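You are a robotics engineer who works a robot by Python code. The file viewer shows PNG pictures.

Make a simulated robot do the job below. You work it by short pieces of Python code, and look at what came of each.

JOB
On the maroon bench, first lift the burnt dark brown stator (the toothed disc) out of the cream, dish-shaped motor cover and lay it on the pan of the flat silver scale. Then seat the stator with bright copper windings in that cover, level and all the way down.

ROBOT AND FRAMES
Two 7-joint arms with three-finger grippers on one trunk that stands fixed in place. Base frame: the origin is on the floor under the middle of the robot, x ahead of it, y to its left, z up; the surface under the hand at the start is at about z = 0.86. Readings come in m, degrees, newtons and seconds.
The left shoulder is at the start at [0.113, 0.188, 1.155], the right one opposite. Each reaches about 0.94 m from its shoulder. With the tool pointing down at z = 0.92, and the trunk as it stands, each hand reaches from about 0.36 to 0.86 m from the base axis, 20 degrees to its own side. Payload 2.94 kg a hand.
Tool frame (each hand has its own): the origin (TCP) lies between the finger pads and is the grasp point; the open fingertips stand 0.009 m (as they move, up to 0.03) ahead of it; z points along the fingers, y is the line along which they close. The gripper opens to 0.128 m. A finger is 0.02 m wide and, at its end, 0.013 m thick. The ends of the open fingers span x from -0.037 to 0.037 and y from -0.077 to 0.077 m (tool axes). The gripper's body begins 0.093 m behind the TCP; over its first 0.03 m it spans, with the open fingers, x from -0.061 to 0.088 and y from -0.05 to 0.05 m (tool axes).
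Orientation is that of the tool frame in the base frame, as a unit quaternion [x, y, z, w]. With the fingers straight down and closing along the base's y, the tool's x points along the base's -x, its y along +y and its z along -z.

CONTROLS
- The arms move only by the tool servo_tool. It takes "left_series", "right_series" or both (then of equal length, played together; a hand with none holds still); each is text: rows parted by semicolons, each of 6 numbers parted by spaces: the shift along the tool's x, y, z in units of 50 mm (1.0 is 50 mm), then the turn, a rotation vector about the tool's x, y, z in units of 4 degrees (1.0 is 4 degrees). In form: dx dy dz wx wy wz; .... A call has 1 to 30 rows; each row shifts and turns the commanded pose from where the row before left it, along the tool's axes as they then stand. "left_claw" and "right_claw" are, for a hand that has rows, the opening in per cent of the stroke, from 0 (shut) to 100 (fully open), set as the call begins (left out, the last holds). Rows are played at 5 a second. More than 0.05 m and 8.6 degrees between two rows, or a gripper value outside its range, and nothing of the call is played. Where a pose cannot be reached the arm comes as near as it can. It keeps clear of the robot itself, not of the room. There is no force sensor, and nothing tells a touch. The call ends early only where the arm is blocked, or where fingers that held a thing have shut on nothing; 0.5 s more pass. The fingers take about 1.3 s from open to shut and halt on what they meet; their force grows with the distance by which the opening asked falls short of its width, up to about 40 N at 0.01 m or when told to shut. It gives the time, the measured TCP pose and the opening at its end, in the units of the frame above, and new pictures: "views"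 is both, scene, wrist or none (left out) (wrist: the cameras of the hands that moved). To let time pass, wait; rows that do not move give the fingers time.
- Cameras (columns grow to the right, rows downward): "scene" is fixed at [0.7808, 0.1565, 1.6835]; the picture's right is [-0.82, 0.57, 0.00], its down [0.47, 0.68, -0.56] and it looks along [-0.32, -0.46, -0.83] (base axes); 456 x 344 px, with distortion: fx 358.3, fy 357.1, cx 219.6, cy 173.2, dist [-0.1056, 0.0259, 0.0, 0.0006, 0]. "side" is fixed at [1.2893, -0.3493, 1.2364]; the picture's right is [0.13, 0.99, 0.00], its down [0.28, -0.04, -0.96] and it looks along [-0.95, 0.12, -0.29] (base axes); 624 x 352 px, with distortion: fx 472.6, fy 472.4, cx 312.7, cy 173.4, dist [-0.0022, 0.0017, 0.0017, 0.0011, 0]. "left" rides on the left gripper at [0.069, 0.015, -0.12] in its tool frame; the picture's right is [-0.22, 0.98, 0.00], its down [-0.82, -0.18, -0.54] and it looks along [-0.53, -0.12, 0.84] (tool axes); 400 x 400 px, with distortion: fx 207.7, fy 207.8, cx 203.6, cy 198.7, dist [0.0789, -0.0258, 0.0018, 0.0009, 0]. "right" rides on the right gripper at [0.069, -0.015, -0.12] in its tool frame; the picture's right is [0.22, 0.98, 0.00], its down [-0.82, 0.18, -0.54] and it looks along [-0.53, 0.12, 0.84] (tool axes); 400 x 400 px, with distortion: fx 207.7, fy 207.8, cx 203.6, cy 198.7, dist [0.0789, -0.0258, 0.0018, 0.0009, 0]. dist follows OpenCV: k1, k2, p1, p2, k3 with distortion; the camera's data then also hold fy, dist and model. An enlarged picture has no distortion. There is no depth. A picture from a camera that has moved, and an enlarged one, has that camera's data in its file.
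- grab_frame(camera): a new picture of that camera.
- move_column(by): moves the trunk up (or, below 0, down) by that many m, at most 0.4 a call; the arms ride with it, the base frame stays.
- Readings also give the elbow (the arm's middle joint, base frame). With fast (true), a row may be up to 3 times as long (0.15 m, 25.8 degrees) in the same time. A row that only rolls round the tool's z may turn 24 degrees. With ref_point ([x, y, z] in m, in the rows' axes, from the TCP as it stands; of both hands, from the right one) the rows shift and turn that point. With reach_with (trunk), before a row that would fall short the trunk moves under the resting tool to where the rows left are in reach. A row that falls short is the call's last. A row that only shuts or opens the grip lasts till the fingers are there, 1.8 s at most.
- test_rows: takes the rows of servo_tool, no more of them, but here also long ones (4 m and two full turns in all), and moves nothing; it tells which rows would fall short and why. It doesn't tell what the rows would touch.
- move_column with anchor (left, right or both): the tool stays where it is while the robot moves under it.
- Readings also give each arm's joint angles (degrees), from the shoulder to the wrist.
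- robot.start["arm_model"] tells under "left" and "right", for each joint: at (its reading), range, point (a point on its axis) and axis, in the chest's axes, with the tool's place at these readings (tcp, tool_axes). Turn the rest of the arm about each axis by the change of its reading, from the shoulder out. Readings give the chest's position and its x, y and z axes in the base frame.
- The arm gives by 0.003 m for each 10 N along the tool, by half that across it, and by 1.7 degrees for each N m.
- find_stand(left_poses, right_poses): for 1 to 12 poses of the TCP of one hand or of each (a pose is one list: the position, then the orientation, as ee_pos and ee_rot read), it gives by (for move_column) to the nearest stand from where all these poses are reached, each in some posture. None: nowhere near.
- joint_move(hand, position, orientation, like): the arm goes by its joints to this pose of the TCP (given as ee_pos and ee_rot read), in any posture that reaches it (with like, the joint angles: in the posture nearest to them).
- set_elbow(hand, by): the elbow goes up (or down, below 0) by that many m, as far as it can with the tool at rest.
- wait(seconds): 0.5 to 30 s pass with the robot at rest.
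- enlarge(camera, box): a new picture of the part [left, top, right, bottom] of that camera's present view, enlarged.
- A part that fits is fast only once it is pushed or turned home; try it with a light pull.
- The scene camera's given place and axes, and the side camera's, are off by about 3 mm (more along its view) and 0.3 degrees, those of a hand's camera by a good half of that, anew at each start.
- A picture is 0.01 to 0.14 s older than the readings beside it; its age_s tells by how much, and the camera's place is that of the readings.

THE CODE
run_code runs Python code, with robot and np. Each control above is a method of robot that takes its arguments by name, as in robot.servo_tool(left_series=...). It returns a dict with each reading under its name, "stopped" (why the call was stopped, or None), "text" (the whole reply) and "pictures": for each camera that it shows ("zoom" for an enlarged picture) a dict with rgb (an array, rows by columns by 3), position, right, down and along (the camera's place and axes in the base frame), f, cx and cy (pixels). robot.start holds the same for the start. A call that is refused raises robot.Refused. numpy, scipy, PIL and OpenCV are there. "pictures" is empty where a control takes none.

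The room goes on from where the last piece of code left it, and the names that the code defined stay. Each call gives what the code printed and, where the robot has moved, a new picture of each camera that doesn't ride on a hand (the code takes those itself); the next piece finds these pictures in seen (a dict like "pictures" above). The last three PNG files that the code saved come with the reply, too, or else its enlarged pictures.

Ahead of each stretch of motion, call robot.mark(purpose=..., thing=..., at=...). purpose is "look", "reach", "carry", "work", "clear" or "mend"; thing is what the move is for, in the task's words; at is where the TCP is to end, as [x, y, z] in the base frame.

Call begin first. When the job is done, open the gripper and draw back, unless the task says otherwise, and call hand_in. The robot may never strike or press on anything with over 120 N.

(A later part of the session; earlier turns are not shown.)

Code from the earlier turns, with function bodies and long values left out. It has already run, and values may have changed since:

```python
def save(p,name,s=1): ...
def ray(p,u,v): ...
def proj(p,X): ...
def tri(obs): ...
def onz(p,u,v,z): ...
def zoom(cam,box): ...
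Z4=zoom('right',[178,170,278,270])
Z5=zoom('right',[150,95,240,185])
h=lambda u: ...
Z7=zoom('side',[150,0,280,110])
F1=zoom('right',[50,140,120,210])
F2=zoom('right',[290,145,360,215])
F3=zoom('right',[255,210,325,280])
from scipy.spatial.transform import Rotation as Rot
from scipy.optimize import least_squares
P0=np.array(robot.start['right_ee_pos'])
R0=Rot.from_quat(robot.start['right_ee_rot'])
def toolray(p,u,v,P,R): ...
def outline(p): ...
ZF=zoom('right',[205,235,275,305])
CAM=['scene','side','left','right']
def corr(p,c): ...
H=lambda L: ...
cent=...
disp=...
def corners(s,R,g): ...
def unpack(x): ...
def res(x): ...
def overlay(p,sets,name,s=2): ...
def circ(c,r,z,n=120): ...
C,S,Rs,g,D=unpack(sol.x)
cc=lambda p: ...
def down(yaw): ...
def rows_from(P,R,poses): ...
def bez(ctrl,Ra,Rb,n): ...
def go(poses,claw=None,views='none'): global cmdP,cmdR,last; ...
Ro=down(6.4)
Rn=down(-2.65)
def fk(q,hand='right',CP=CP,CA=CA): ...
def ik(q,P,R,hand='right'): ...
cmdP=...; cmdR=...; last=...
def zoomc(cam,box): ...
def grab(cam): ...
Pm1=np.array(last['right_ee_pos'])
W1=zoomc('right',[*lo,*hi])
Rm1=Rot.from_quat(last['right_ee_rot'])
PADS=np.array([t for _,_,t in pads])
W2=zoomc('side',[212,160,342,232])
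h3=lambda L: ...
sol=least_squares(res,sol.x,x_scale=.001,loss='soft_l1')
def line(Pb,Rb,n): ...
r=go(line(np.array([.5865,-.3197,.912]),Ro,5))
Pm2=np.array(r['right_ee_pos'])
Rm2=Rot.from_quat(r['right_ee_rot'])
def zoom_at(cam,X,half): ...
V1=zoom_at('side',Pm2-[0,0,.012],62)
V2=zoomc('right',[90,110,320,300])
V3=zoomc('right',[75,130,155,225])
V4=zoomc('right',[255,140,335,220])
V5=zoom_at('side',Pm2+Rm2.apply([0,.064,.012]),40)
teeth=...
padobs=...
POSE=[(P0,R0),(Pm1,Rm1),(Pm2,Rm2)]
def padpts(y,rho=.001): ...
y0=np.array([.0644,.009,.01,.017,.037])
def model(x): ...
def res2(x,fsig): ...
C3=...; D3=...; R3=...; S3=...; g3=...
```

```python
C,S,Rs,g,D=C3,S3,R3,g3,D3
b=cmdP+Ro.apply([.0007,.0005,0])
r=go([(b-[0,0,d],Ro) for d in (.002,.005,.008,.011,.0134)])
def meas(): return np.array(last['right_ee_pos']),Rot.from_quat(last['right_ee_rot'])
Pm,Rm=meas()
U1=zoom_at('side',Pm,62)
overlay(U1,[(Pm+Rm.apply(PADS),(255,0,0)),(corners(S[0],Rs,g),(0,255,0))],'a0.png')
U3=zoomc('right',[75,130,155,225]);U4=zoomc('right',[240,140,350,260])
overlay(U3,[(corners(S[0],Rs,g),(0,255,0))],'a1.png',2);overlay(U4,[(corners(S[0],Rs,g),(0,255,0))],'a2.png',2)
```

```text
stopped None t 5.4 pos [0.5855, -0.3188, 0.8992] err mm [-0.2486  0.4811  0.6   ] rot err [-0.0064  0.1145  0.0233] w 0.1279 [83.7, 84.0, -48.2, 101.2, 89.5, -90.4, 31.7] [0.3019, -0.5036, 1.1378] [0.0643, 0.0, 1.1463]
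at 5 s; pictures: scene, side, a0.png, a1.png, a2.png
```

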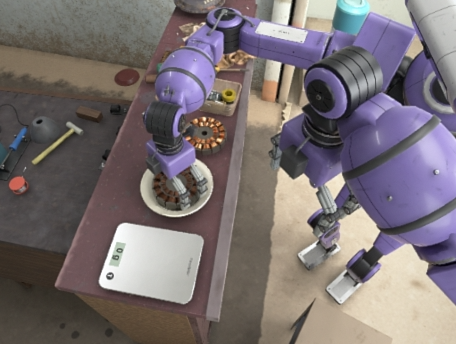

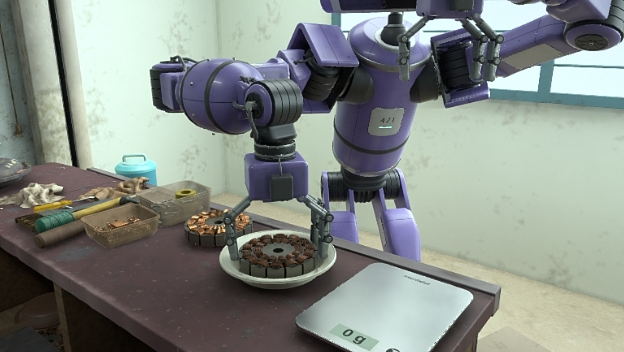

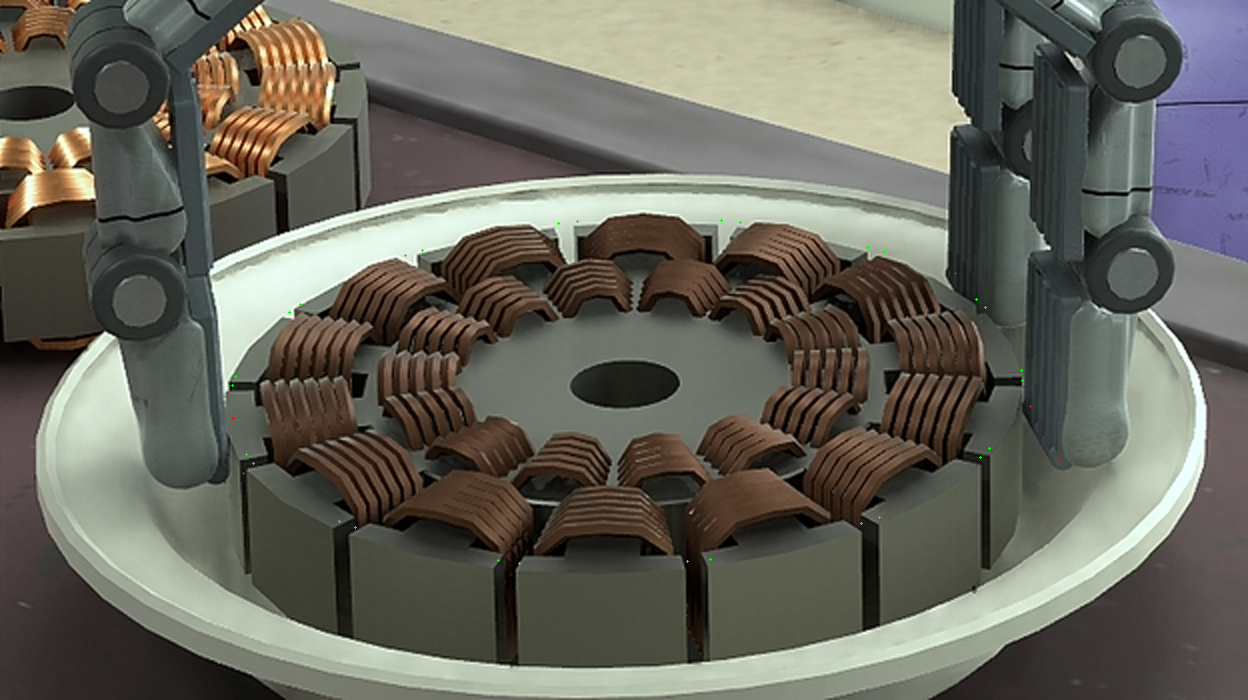

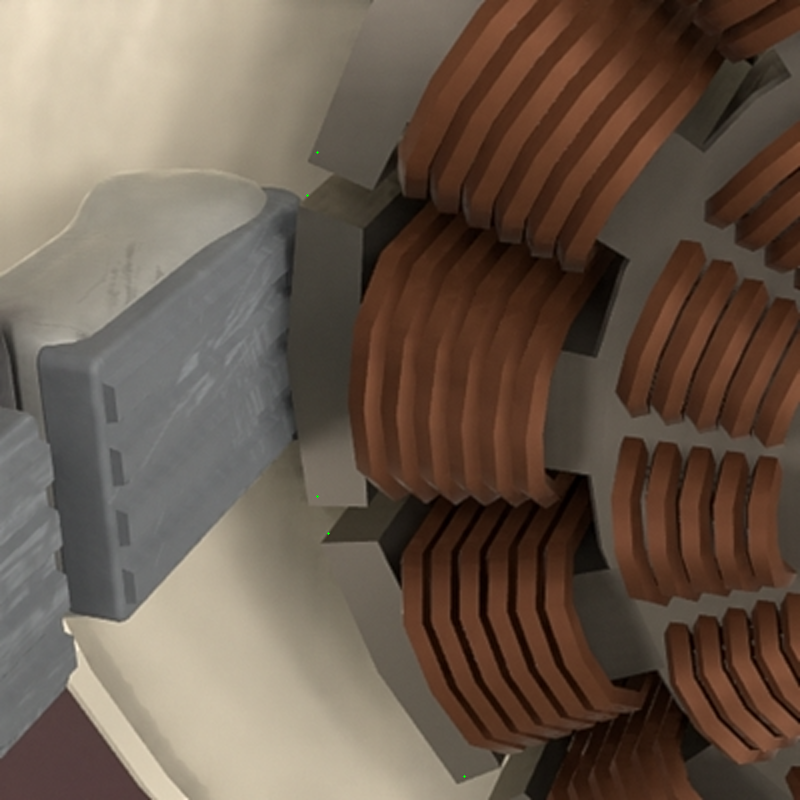

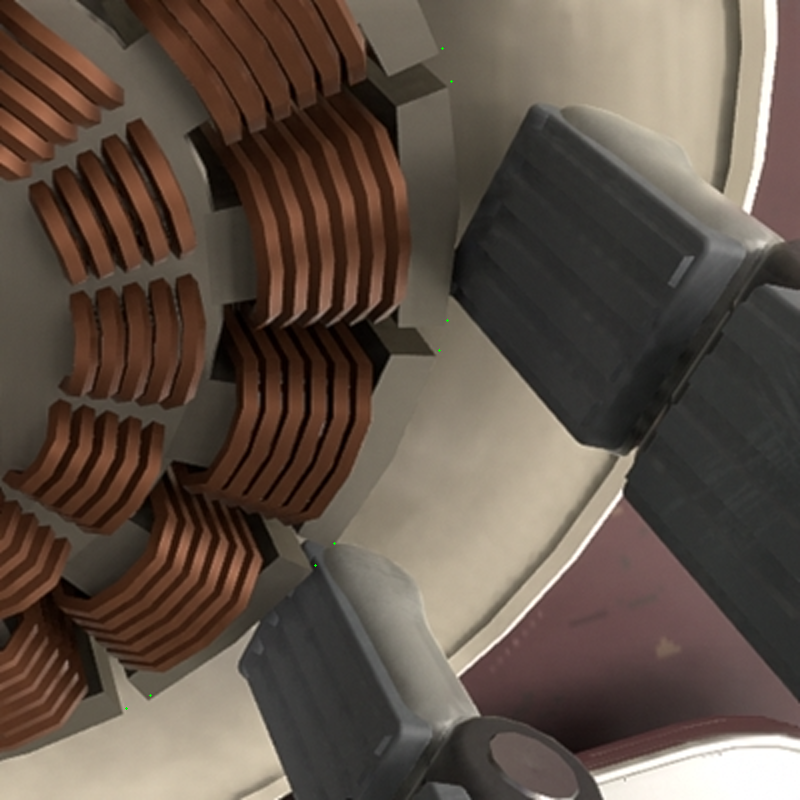

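```python
r=go([(cmdP,cmdR)],claw=0)
U1=zoom_at('side',Pm,62);save(U1,'a0.png',2)
U2=zoomc('right',[70,90,340,300]);save(U2,'a1.png',2)
```

```text
stopped None t 6.4 pos [0.5854, -0.3187, 0.8996] err mm [-0.3486  0.5811  1.    ] rot err [0.1081 0.1209 0.0233] w 0.1267 [83.7, 84.0, -48.2, 101.2, 89.5, -90.4, 31.7] [0.3019, -0.5036, 1.1378] [0.0642, 0.0, 1.1464]
at 6 s; pictures: scene, side, a0.png, a1.png
```

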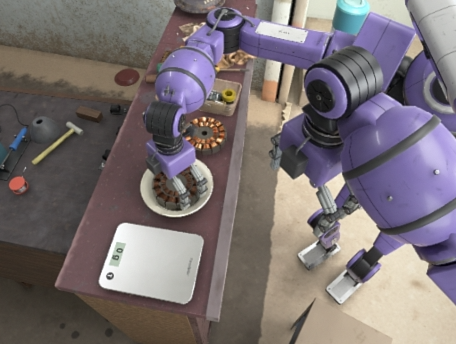

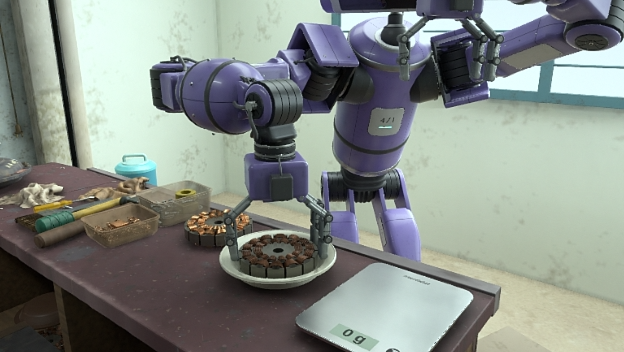

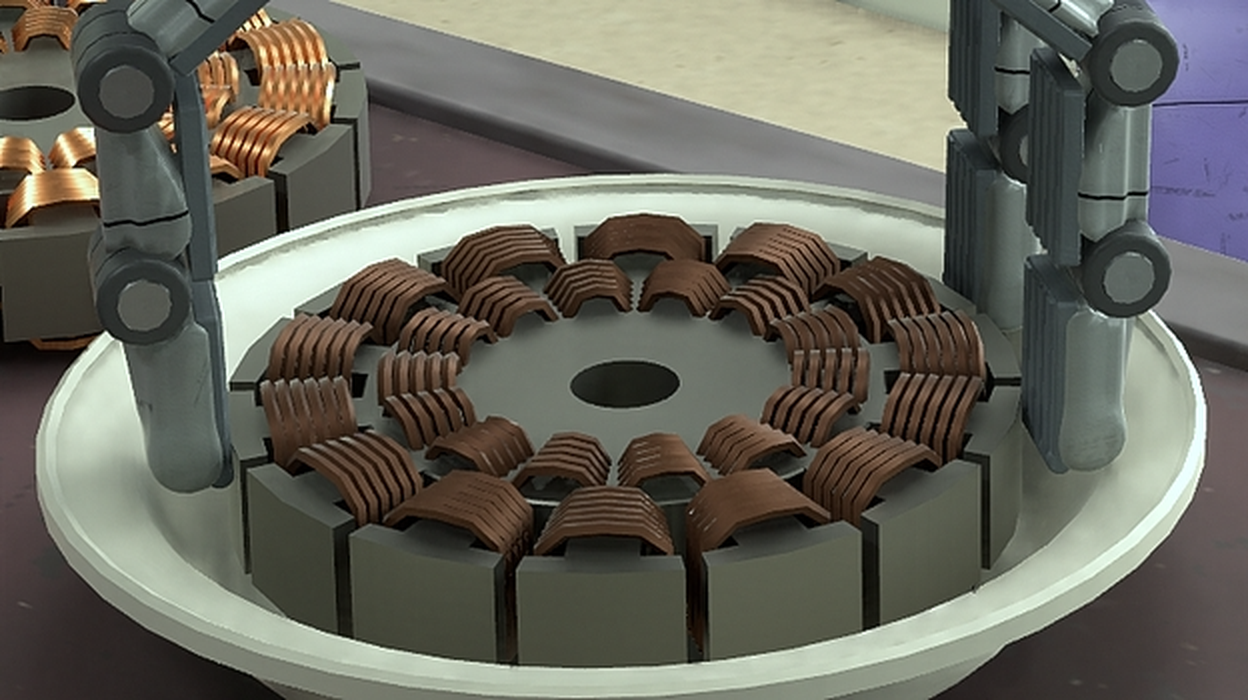

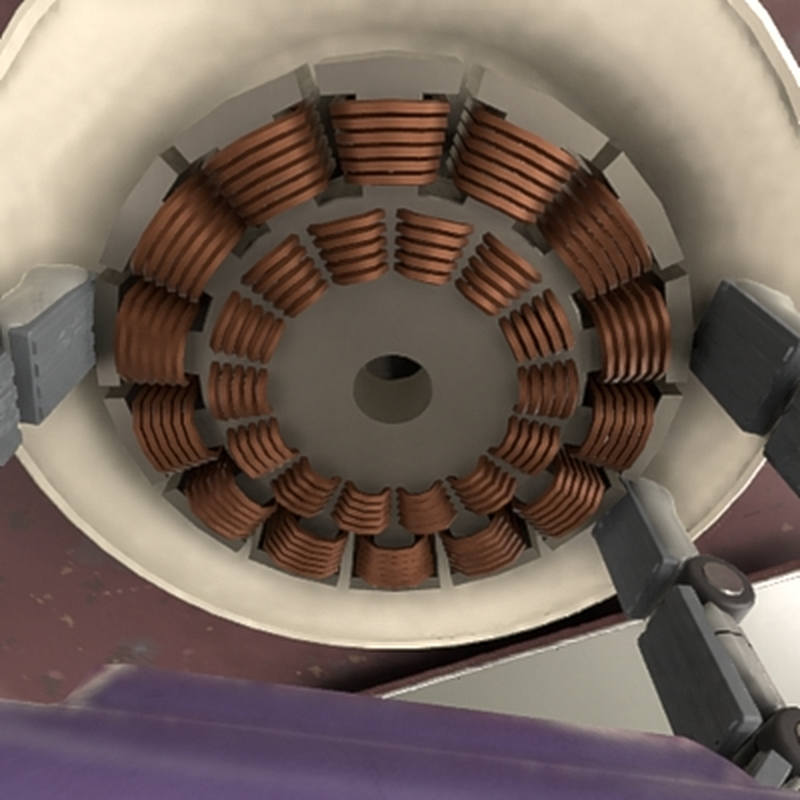

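```python
graspO=cmdP.copy()
robot.mark(purpose='carry',thing='burnt dark brown stator',at=[.734,-.170,.908])
r=go(line(cmdP+[0,0,.045],Ro,7))
Pm,Rm=meas()
U1=zoom_at('side',Pm-[0,0,.035],80);save(U1,'a0.png',2)
U2b=zoomc('right',[70,90,340,300]);save(U2b,'a1.png',2)
```

```text
stopped None t 8.1 pos [0.5871, -0.3203, 0.9433] err mm [ 1.3514 -1.0189 -0.3   ] rot err [0.1081 0.1209 0.0233] w 0.1267 [88.3, 85.3, -47.6, 101.0, 92.6, -94.7, 31.8] [0.3041, -0.5017, 1.1517] [0.0659, 0.0003, 1.1447]
at 8 s; pictures: scene, side, a0.png, a1.png
```

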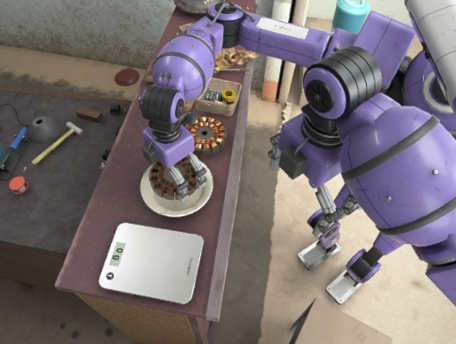

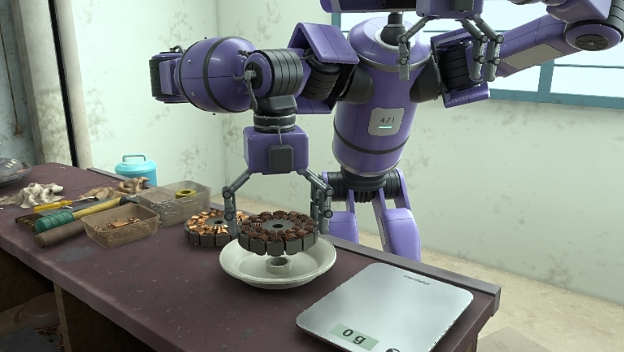

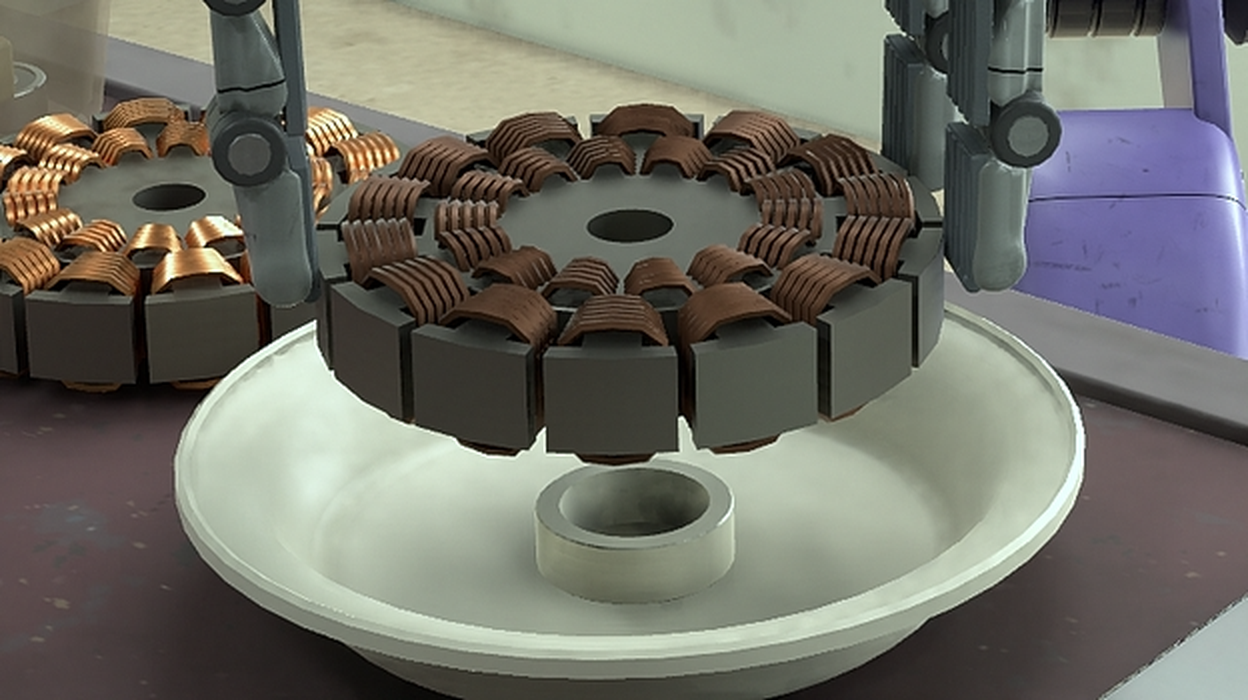

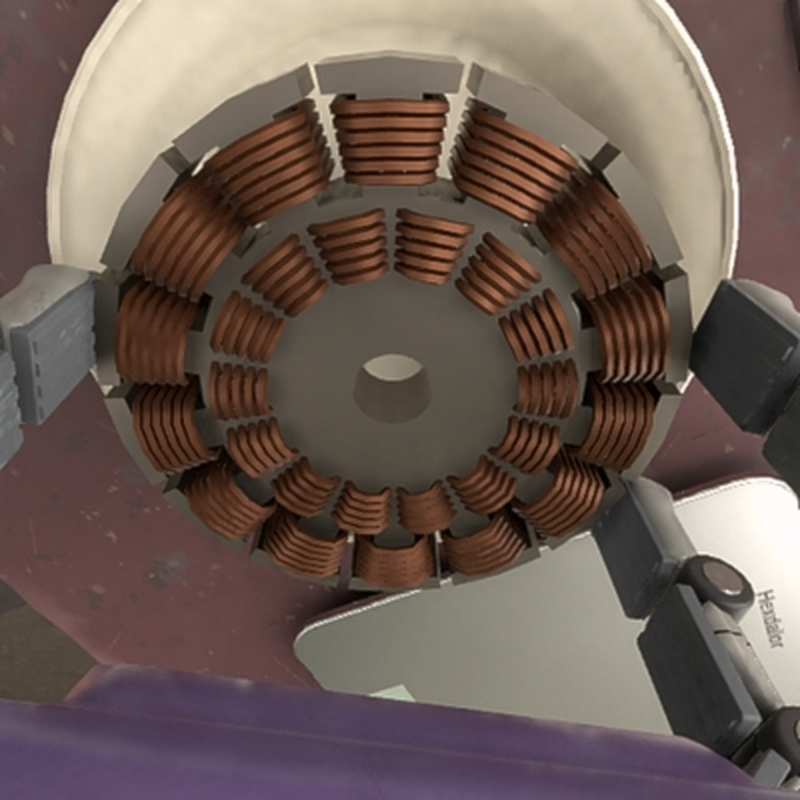

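```python
T=np.array([.734,-.170,.906]);top=np.r_[T[:2],cmdP[2]+.004]
pth=bez([cmdP,(cmdP+top)/2,top,top,T+[0,0,.003]],Ro,Ro,14)+[(T+[0,0,.0015],Ro),(T,Ro)]
for p,_ in pth: 
    d=np.linalg.norm(p[:2]-S[0][:2]);assert d>.17 or p[2]-.03>.905,(p,d)
print(robot.test_rows(right_series=rows_from(cmdP,cmdR,pth))['text'])
r=go(pth)
Pm,Rm=meas()
U1=zoomc('side',[290,240,490,352]);save(U1,'a0.png',2)
U2b=zoomc('right',[70,90,340,300]);save(U2b,'a1.png',2)
```

```text
right hand would fall short: row 8, 10, 11 (row 8: the arm would meet the robot's body; short by 0.008 m and 0.0 degrees; another posture of the arm reaches the last pose; with reach_with the robot looks for a place from which the rows are in reach)
stopped None t 11.0 pos [0.6842, -0.2163, 0.9454] err mm [-49.8 -46.3  39.4] rot err [-0.0128  0.2289  0.0233] w 0.1267 [92.5, 55.6, -33.8, 80.4, 71.5, -111.7, 30.6] [0.4133, -0.3825, 1.0707] [0.0662, 0.0004, 1.1444]
at 11 s; pictures: scene, side, a0.png, a1.png
```

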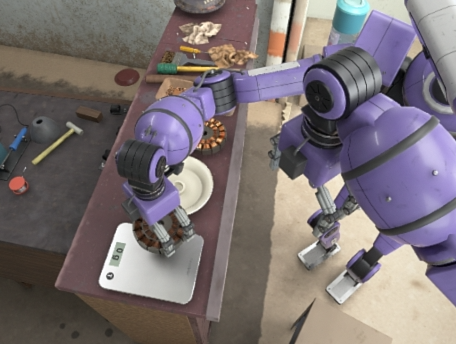

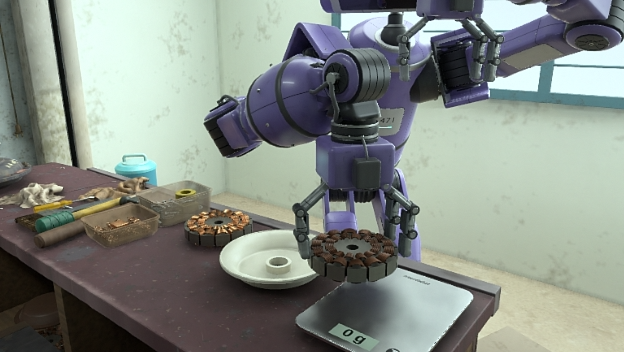

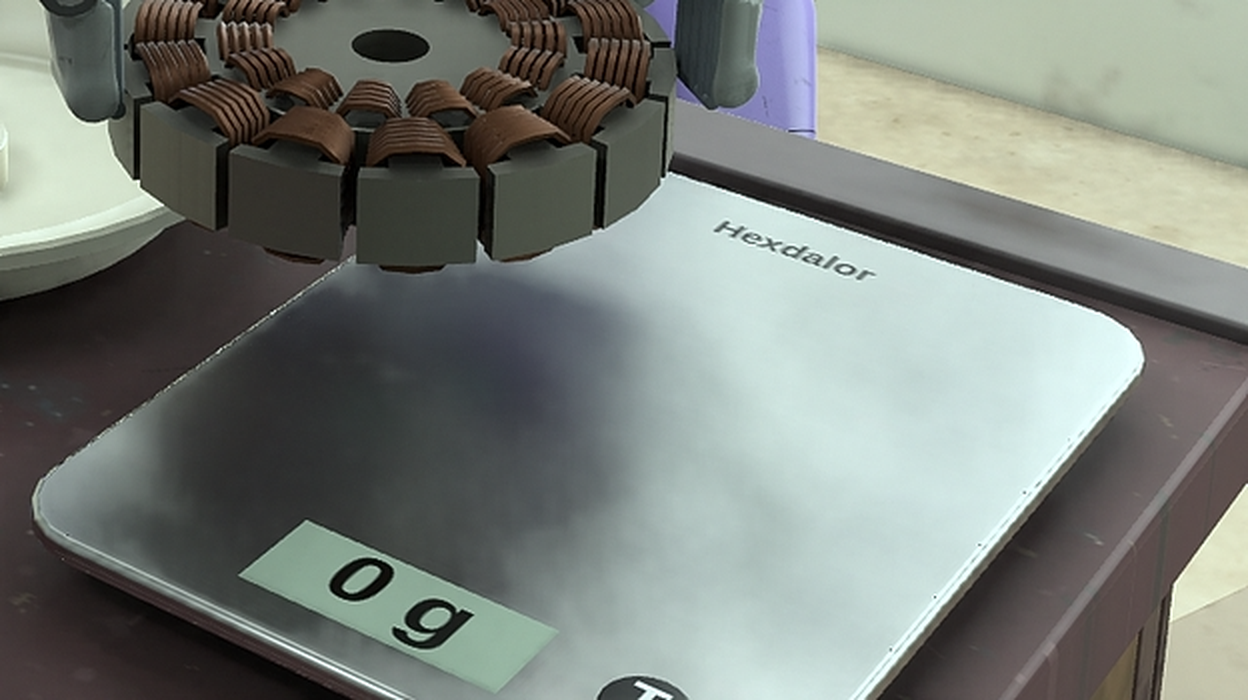

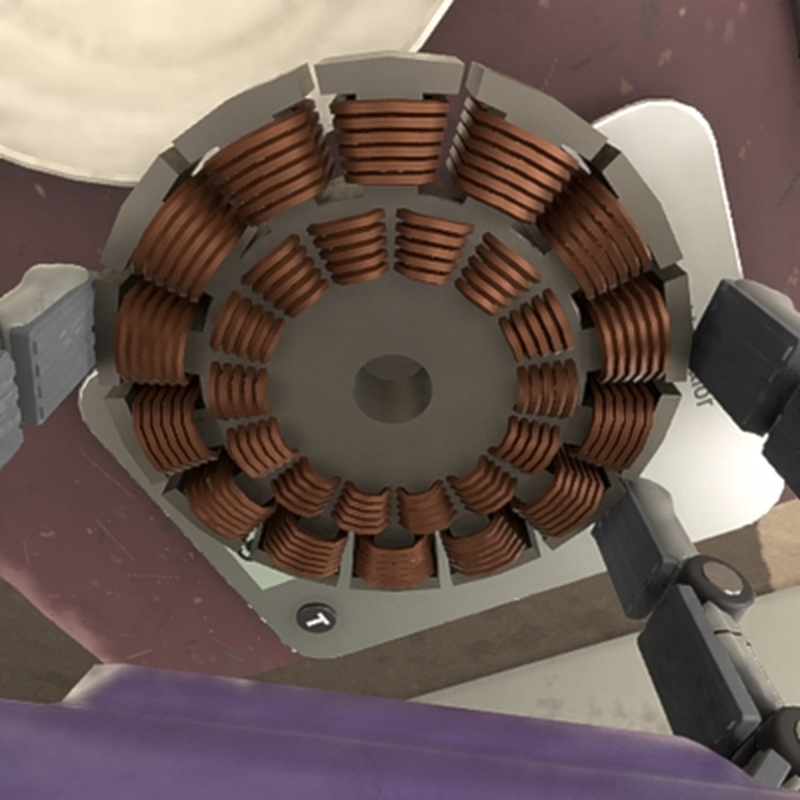

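```python
print(r['text'])
cmdP=np.array(r['right_ee_pos']);cmdR=Ro
def mk(T,yaw,n=10):
    Rb=down(yaw);top=np.r_[T[:2],cmdP[2]-.008]
    return bez([cmdP,top,T+[0,0,.003]],cmdR,Rb,n)+[(T+[0,0,.0015],Rb),(T,Rb)]
for Tt in ([.734,-.170,.906],[.728,-.172,.906],[.72,-.178,.906]):
  for yaw in (6.4,30,-20):
    for n in (7,11):
        print(Tt,yaw,n,robot.test_rows(right_series=rows_from(cmdP,cmdR,mk(np.array(Tt),yaw,n)))['text'])
```

```text
time_s: 11.0
left_ee_pos: [0.4887, -0.0178, 1.1676]
left_ee_rot: [0.0, 1.0, 0.0, 0.0]
left_gripper_width: 0.1283
left_joint angles: [131.7, 49.3, -54.2, 100.7, -68.7, 113.2, -91.8]
left_elbow: [0.4503, 0.2851, 1.2614]
right_ee_pos: [0.6842, -0.2163, 0.9454]
right_ee_rot: [-0.056, 0.998, 0.0, -0.002]
right_gripper_width: 0.1267
right_joint angles: [92.5, 55.6, -33.8, 80.4, 71.5, -111.7, 30.6]
right_elbow: [0.4133, -0.3825, 1.0707]
right hand out of reach, approached as far as the arm can: row 9 (row 9: the arm would meet the robot's body; short by 0.025 m and 0.0 degrees)
right joints allow a turn about the tool's z of: [140.0, -200.0]
trunk travel left (down, up): [-0.352, 0.196]
chest position: [0.0662, 0.0004, 1.1444]
chest axes: [[0.8482, 0.0001, -0.5297], [0.0, 1.0, 0.0002], [0.5297, -0.0002, 0.8482]]
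[0.734, -0.17, 0.906] 6.4 7 every row is in reach
[0.734, -0.17, 0.906] 6.4 11 every row is in reach
[0.734, -0.17, 0.906] 30 7 every row is in reach
[0.734, -0.17, 0.906] 30 11 every row is in reach
[0.734, -0.17, 0.906] -20 7 every row is in reach
[0.734, -0.17, 0.906] -20 11 every row is in reach
[0.728, -0.172, 0.906] 6.4 7 every row is in reach
[0.728, -0.172, 0.906] 6.4 11 every row is in reach
[0.728, -0.172, 0.906] 30 7 every row is in reach
[0.728, -0.172, 0.906] 30 11 every row is in reach
[0.728, -0.172, 0.906] -20 7 every row is in reach
[0.728, -0.172, 0.906] -20 11 every row is in reach
[0.72, -0.178, 0.906] 6.4 7 every row is in reach
[0.72, -0.178, 0.906] 6.4 11 every row is in reach
[0.72, -0.178, 0.906] 30 7 every row is in reach
[0.72, -0.178, 0.906] 30 11 every row is in reach
[0.72, -0.178, 0.906] -20 7 every row is in reach
[0.72, -0.178, 0.906] -20 11 every row is in reach
at 11 s; pictures: scene, side
```

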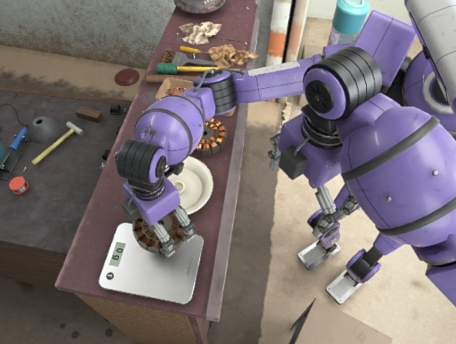

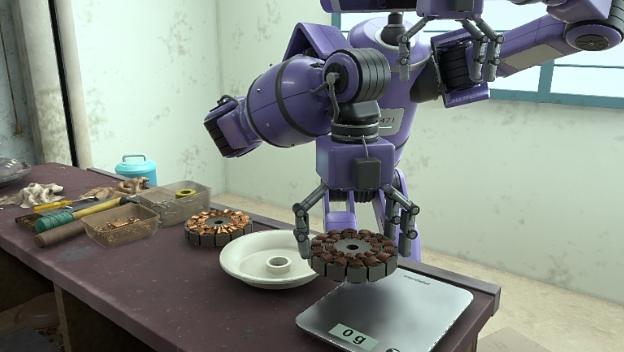

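```python
def safe(pth,**k):
    t=robot.test_rows(right_series=rows_from(cmdP,cmdR,pth))['text']
    assert t.startswith('every row'),t
    return go(pth,**k)
robot.mark(purpose='carry',thing='burnt dark brown stator',at=[.733,-.171,.907])
T=np.array([.733,-.171,.9095])
r=safe(bez([cmdP,np.r_[T[:2],cmdP[2]-.008],T],cmdR,Ro,8));print(r['text'])
Pm,Rm=meas()
U1=zoomc('side',[290,240,490,352]);save(U1,'a0.png',2)
```

```text
stopped None t 13.2 pos [0.7344, -0.1734, 0.9105] err mm [ 1.4 -2.4  1. ] rot err [-0.0128  0.2289  0.0233] w 0.1267 [101.3, 49.9, -49.0, 65.9, 74.2, -101.1, 28.1] [0.4446, -0.3362, 1.0931] [0.0661, 0.0004, 1.1445]
time_s: 13.2
left_ee_pos: [0.4886, -0.0178, 1.1677]
left_ee_rot: [0.0, 1.0, 0.0, 0.0]
left_gripper_width: 0.1283
left_joint angles: [131.7, 49.3, -54.2, 100.7, -68.7, 113.2, -91.8]
left_elbow: [0.4487, 0.2844, 1.2621]
right_ee_pos: [0.7344, -0.1734, 0.9105]
right_ee_rot: [-0.056, 0.998, 0.0, -0.002]
right_gripper_width: 0.1267
right_joint angles: [101.3, 49.9, -49.0, 65.9, 74.2, -101.1, 28.1]
right_elbow: [0.4446, -0.3362, 1.0931]
right joints allow a turn about the tool's z of: [150.0, -200.0]
trunk travel left (down, up): [-0.352, 0.196]
chest position: [0.0661, 0.0004, 1.1445]
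chest axes: [[0.8483, 0.0001, -0.5295], [0.0, 1.0, 0.0002], [0.5295, -0.0001, 0.8483]]
at 13 s; pictures: scene, side, a0.png
```

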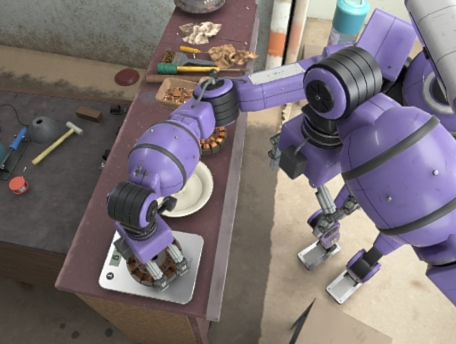

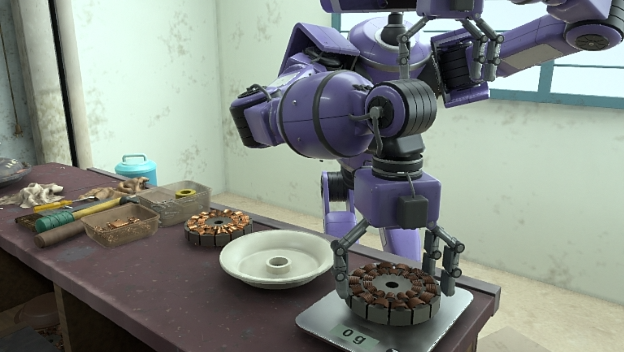

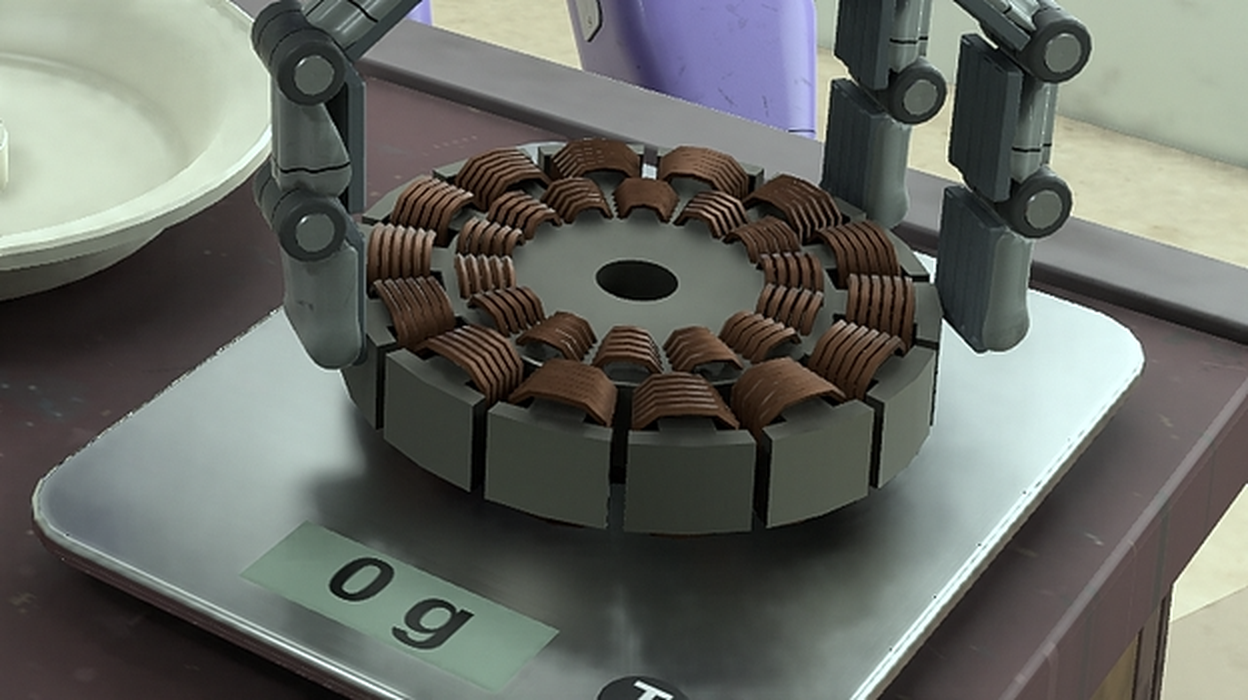

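```python
r=safe(line(cmdP-[0,0,.0045],Ro,3))
U1=zoomc('side',[290,240,490,352]);save(U1,'a0.png',2)
```

```text
stopped None t 14.0 pos [0.7344, -0.1727, 0.9069] err mm [ 1.4 -1.7  1.9] rot err [0.1017 0.2353 0.0233] w 0.1267 [101.1, 49.8, -49.0, 65.6, 74.1, -100.8, 27.9] [0.4436, -0.3361, 1.0901] [0.0657, 0.0005, 1.1445]
at 14 s; pictures: scene, side, a0.png
```

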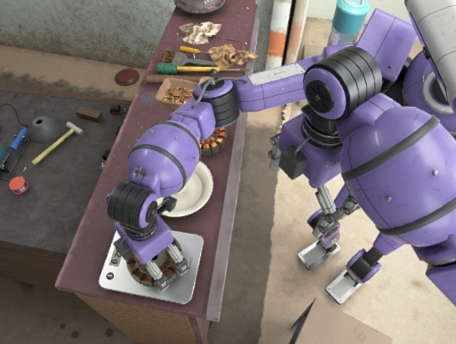

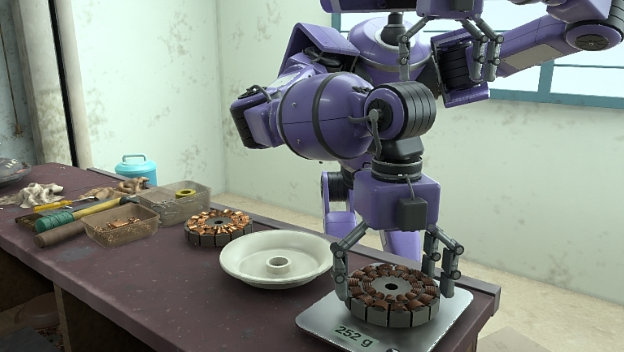

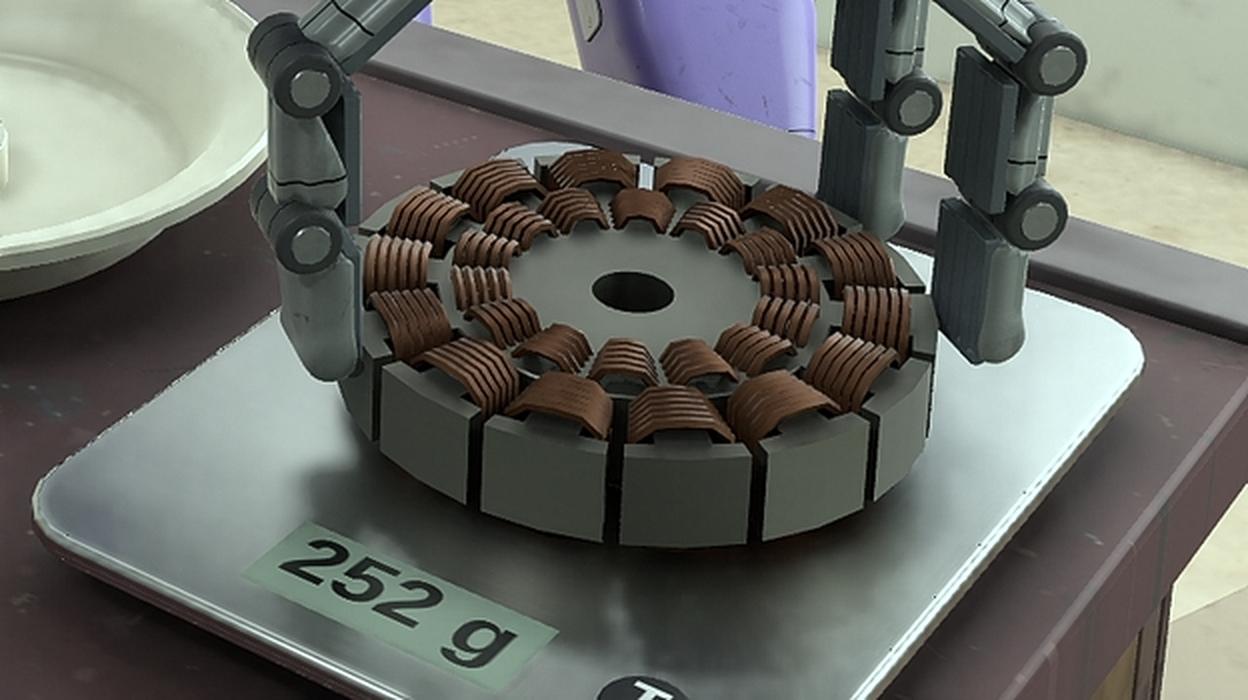

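```python
robot.mark(purpose='clear',thing='burnt dark brown stator',at=[.734,-.172,.935])
r=go([(cmdP,cmdR)],claw=100)
U1=zoomc('side',[290,240,490,352]);save(U1,'a0.png',2)
U2b=zoomc('right',[70,90,340,300]);save(U2b,'a1.png',2)
hovN=S[1][:3]-Rn.apply([0,.00115,0])+[0,0,.009+.007]
up=[(cmdP+[0,0,d],Ro) for d in (.003,.008,.016,.028)]
a=up[-1][0]
trav=bez([a,a+[-.01,-.01,.03],np.r_[hovN[:2],.97],np.r_[hovN[:2],.96],hovN],Ro,Rn,15)
print(np.array([p for p,_ in trav]))
print(robot.test_rows(right_series=rows_from(cmdP,cmdR,up+trav))['text'])
```

```text
stopped None t 15.5 pos [0.734, -0.1735, 0.9044] err mm [ 1.  -2.5 -0.6] rot err [0.1017 0.2353 0.0233] w 0.1278 [101.0, 49.7, -49.0, 65.3, 74.0, -100.6, 27.7] [0.4429, -0.3329, 1.0906] [0.0653, 0.0006, 1.1449]
[[ 0.7305 -0.1732  0.9363]
 [ 0.7207 -0.1817  0.9415]
 [ 0.7037 -0.1961  0.9463]
 [ 0.6806 -0.2154  0.9506]
 [ 0.6526 -0.2389  0.9542]
 [ 0.6208 -0.2655  0.957 ]
 [ 0.5866 -0.294   0.9589]
 [ 0.5517 -0.3231  0.9597]
 [ 0.5175 -0.3515  0.959 ]
 [ 0.4857 -0.3781  0.9564]
 [ 0.4577 -0.4013  0.9508]
 [ 0.4363 -0.4191  0.9392]
 [ 0.4275 -0.4264  0.9202]
 [ 0.4267 -0.4271  0.9062]
 [ 0.4267 -0.4271  0.9014]]
every row is in reach
at 16 s; pictures: scene, side, a0.png, a1.png
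```

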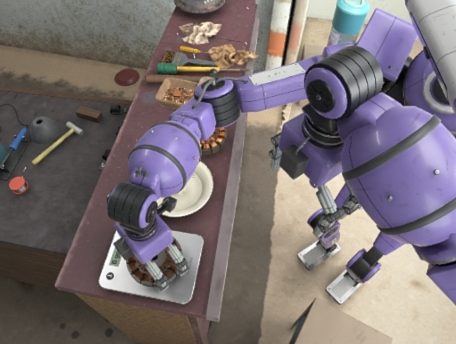

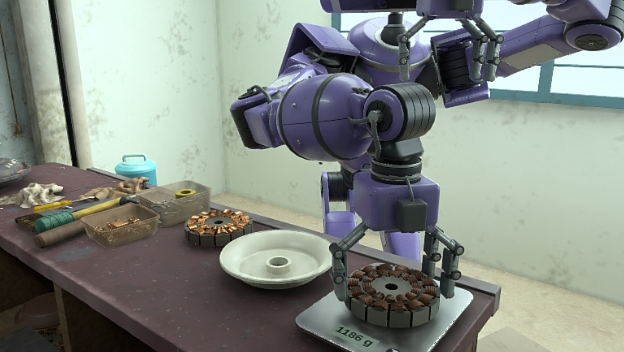

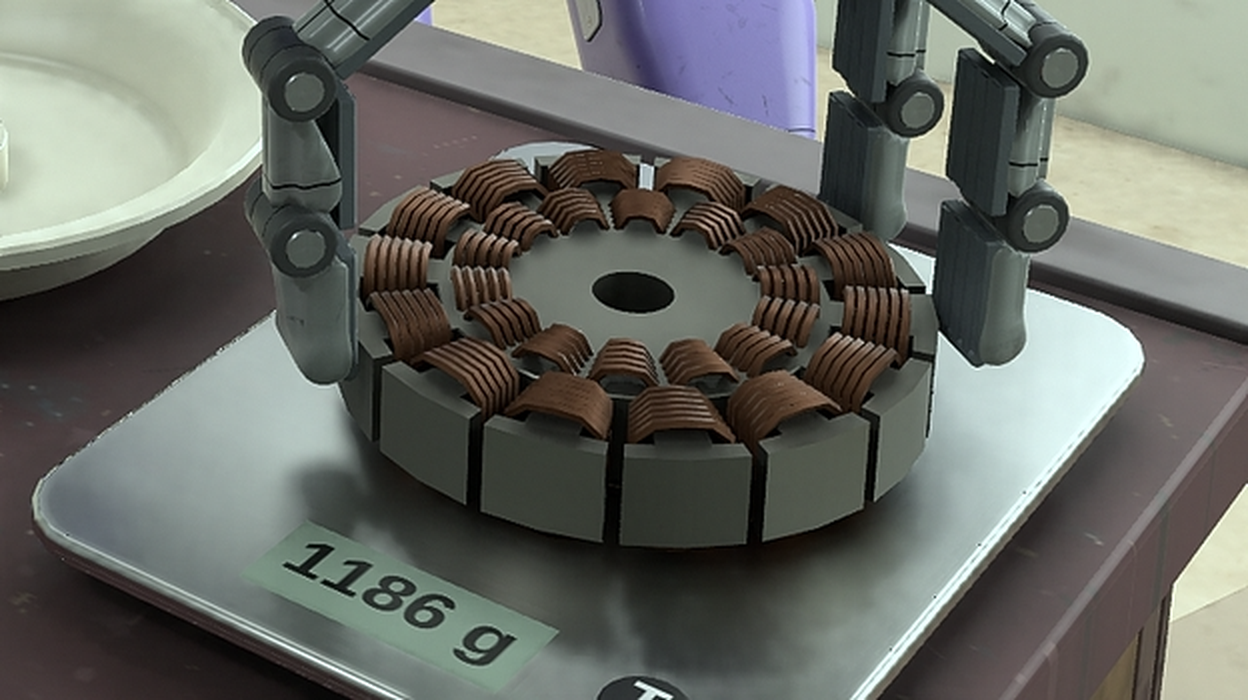

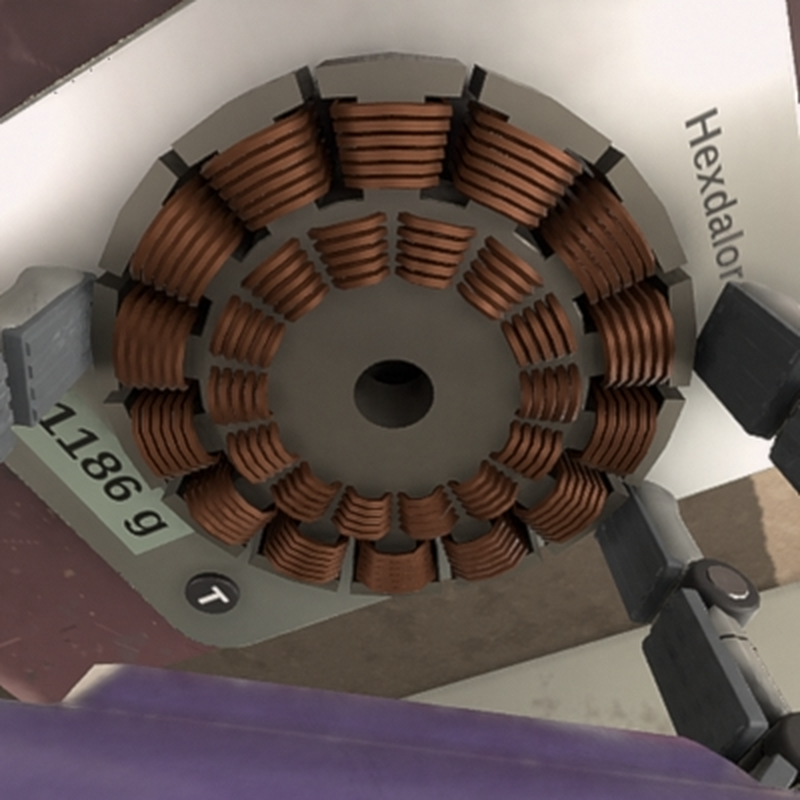

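```python
cmdP=cmdP+[.0008,-.0022,0]
r=safe([(cmdP+[0,0,d],Ro) for d in (.003,.009,.018,.026)])
robot.mark(purpose='reach',thing='stator with bright copper windings',at=[float(hovN[0]),float(hovN[1]),.889])
a=cmdP
r=safe(bez([a,a+[-.01,-.01,.03],np.r_[hovN[:2],.97],np.r_[hovN[:2],.96],hovN],Ro,Rn,15))
Pm3,Rm3=meas()
N1=zoom_at('side',Pm3-[0,0,.012],55);save(N1,'a0.png',2)
N3=zoomc('right',[75,130,155,225]);N4=zoomc('right',[255,140,335,220])
save(N3,'a1.png',3);save(N4,'a2.png',3)
```

```text
stopped None t 16.7 pos [0.7342, -0.1757, 0.9317] err mm [ 0.4 -2.5  0.7] rot err [0.1017 0.2353 0.0233] w 0.1278 [102.9, 50.1, -48.3, 65.3, 74.6, -103.0, 27.8] [0.4449, -0.3351, 1.1036] [0.0653, 0.0005, 1.145]
stopped None t 20.1 pos [0.4267, -0.4262, 0.9008] err mm [-0.0056  0.8756 -0.6133] rot err [-0.1172 -0.1119  0.0149] w 0.1278 [61.1, 121.9, -48.9, 121.4, 106.2, -61.5, 27.1] [0.1409, -0.5228, 1.2931] [0.0652, 0.0004, 1.1432]
at 20 s; pictures: scene, side, a0.png, a1.png, a2.png
```

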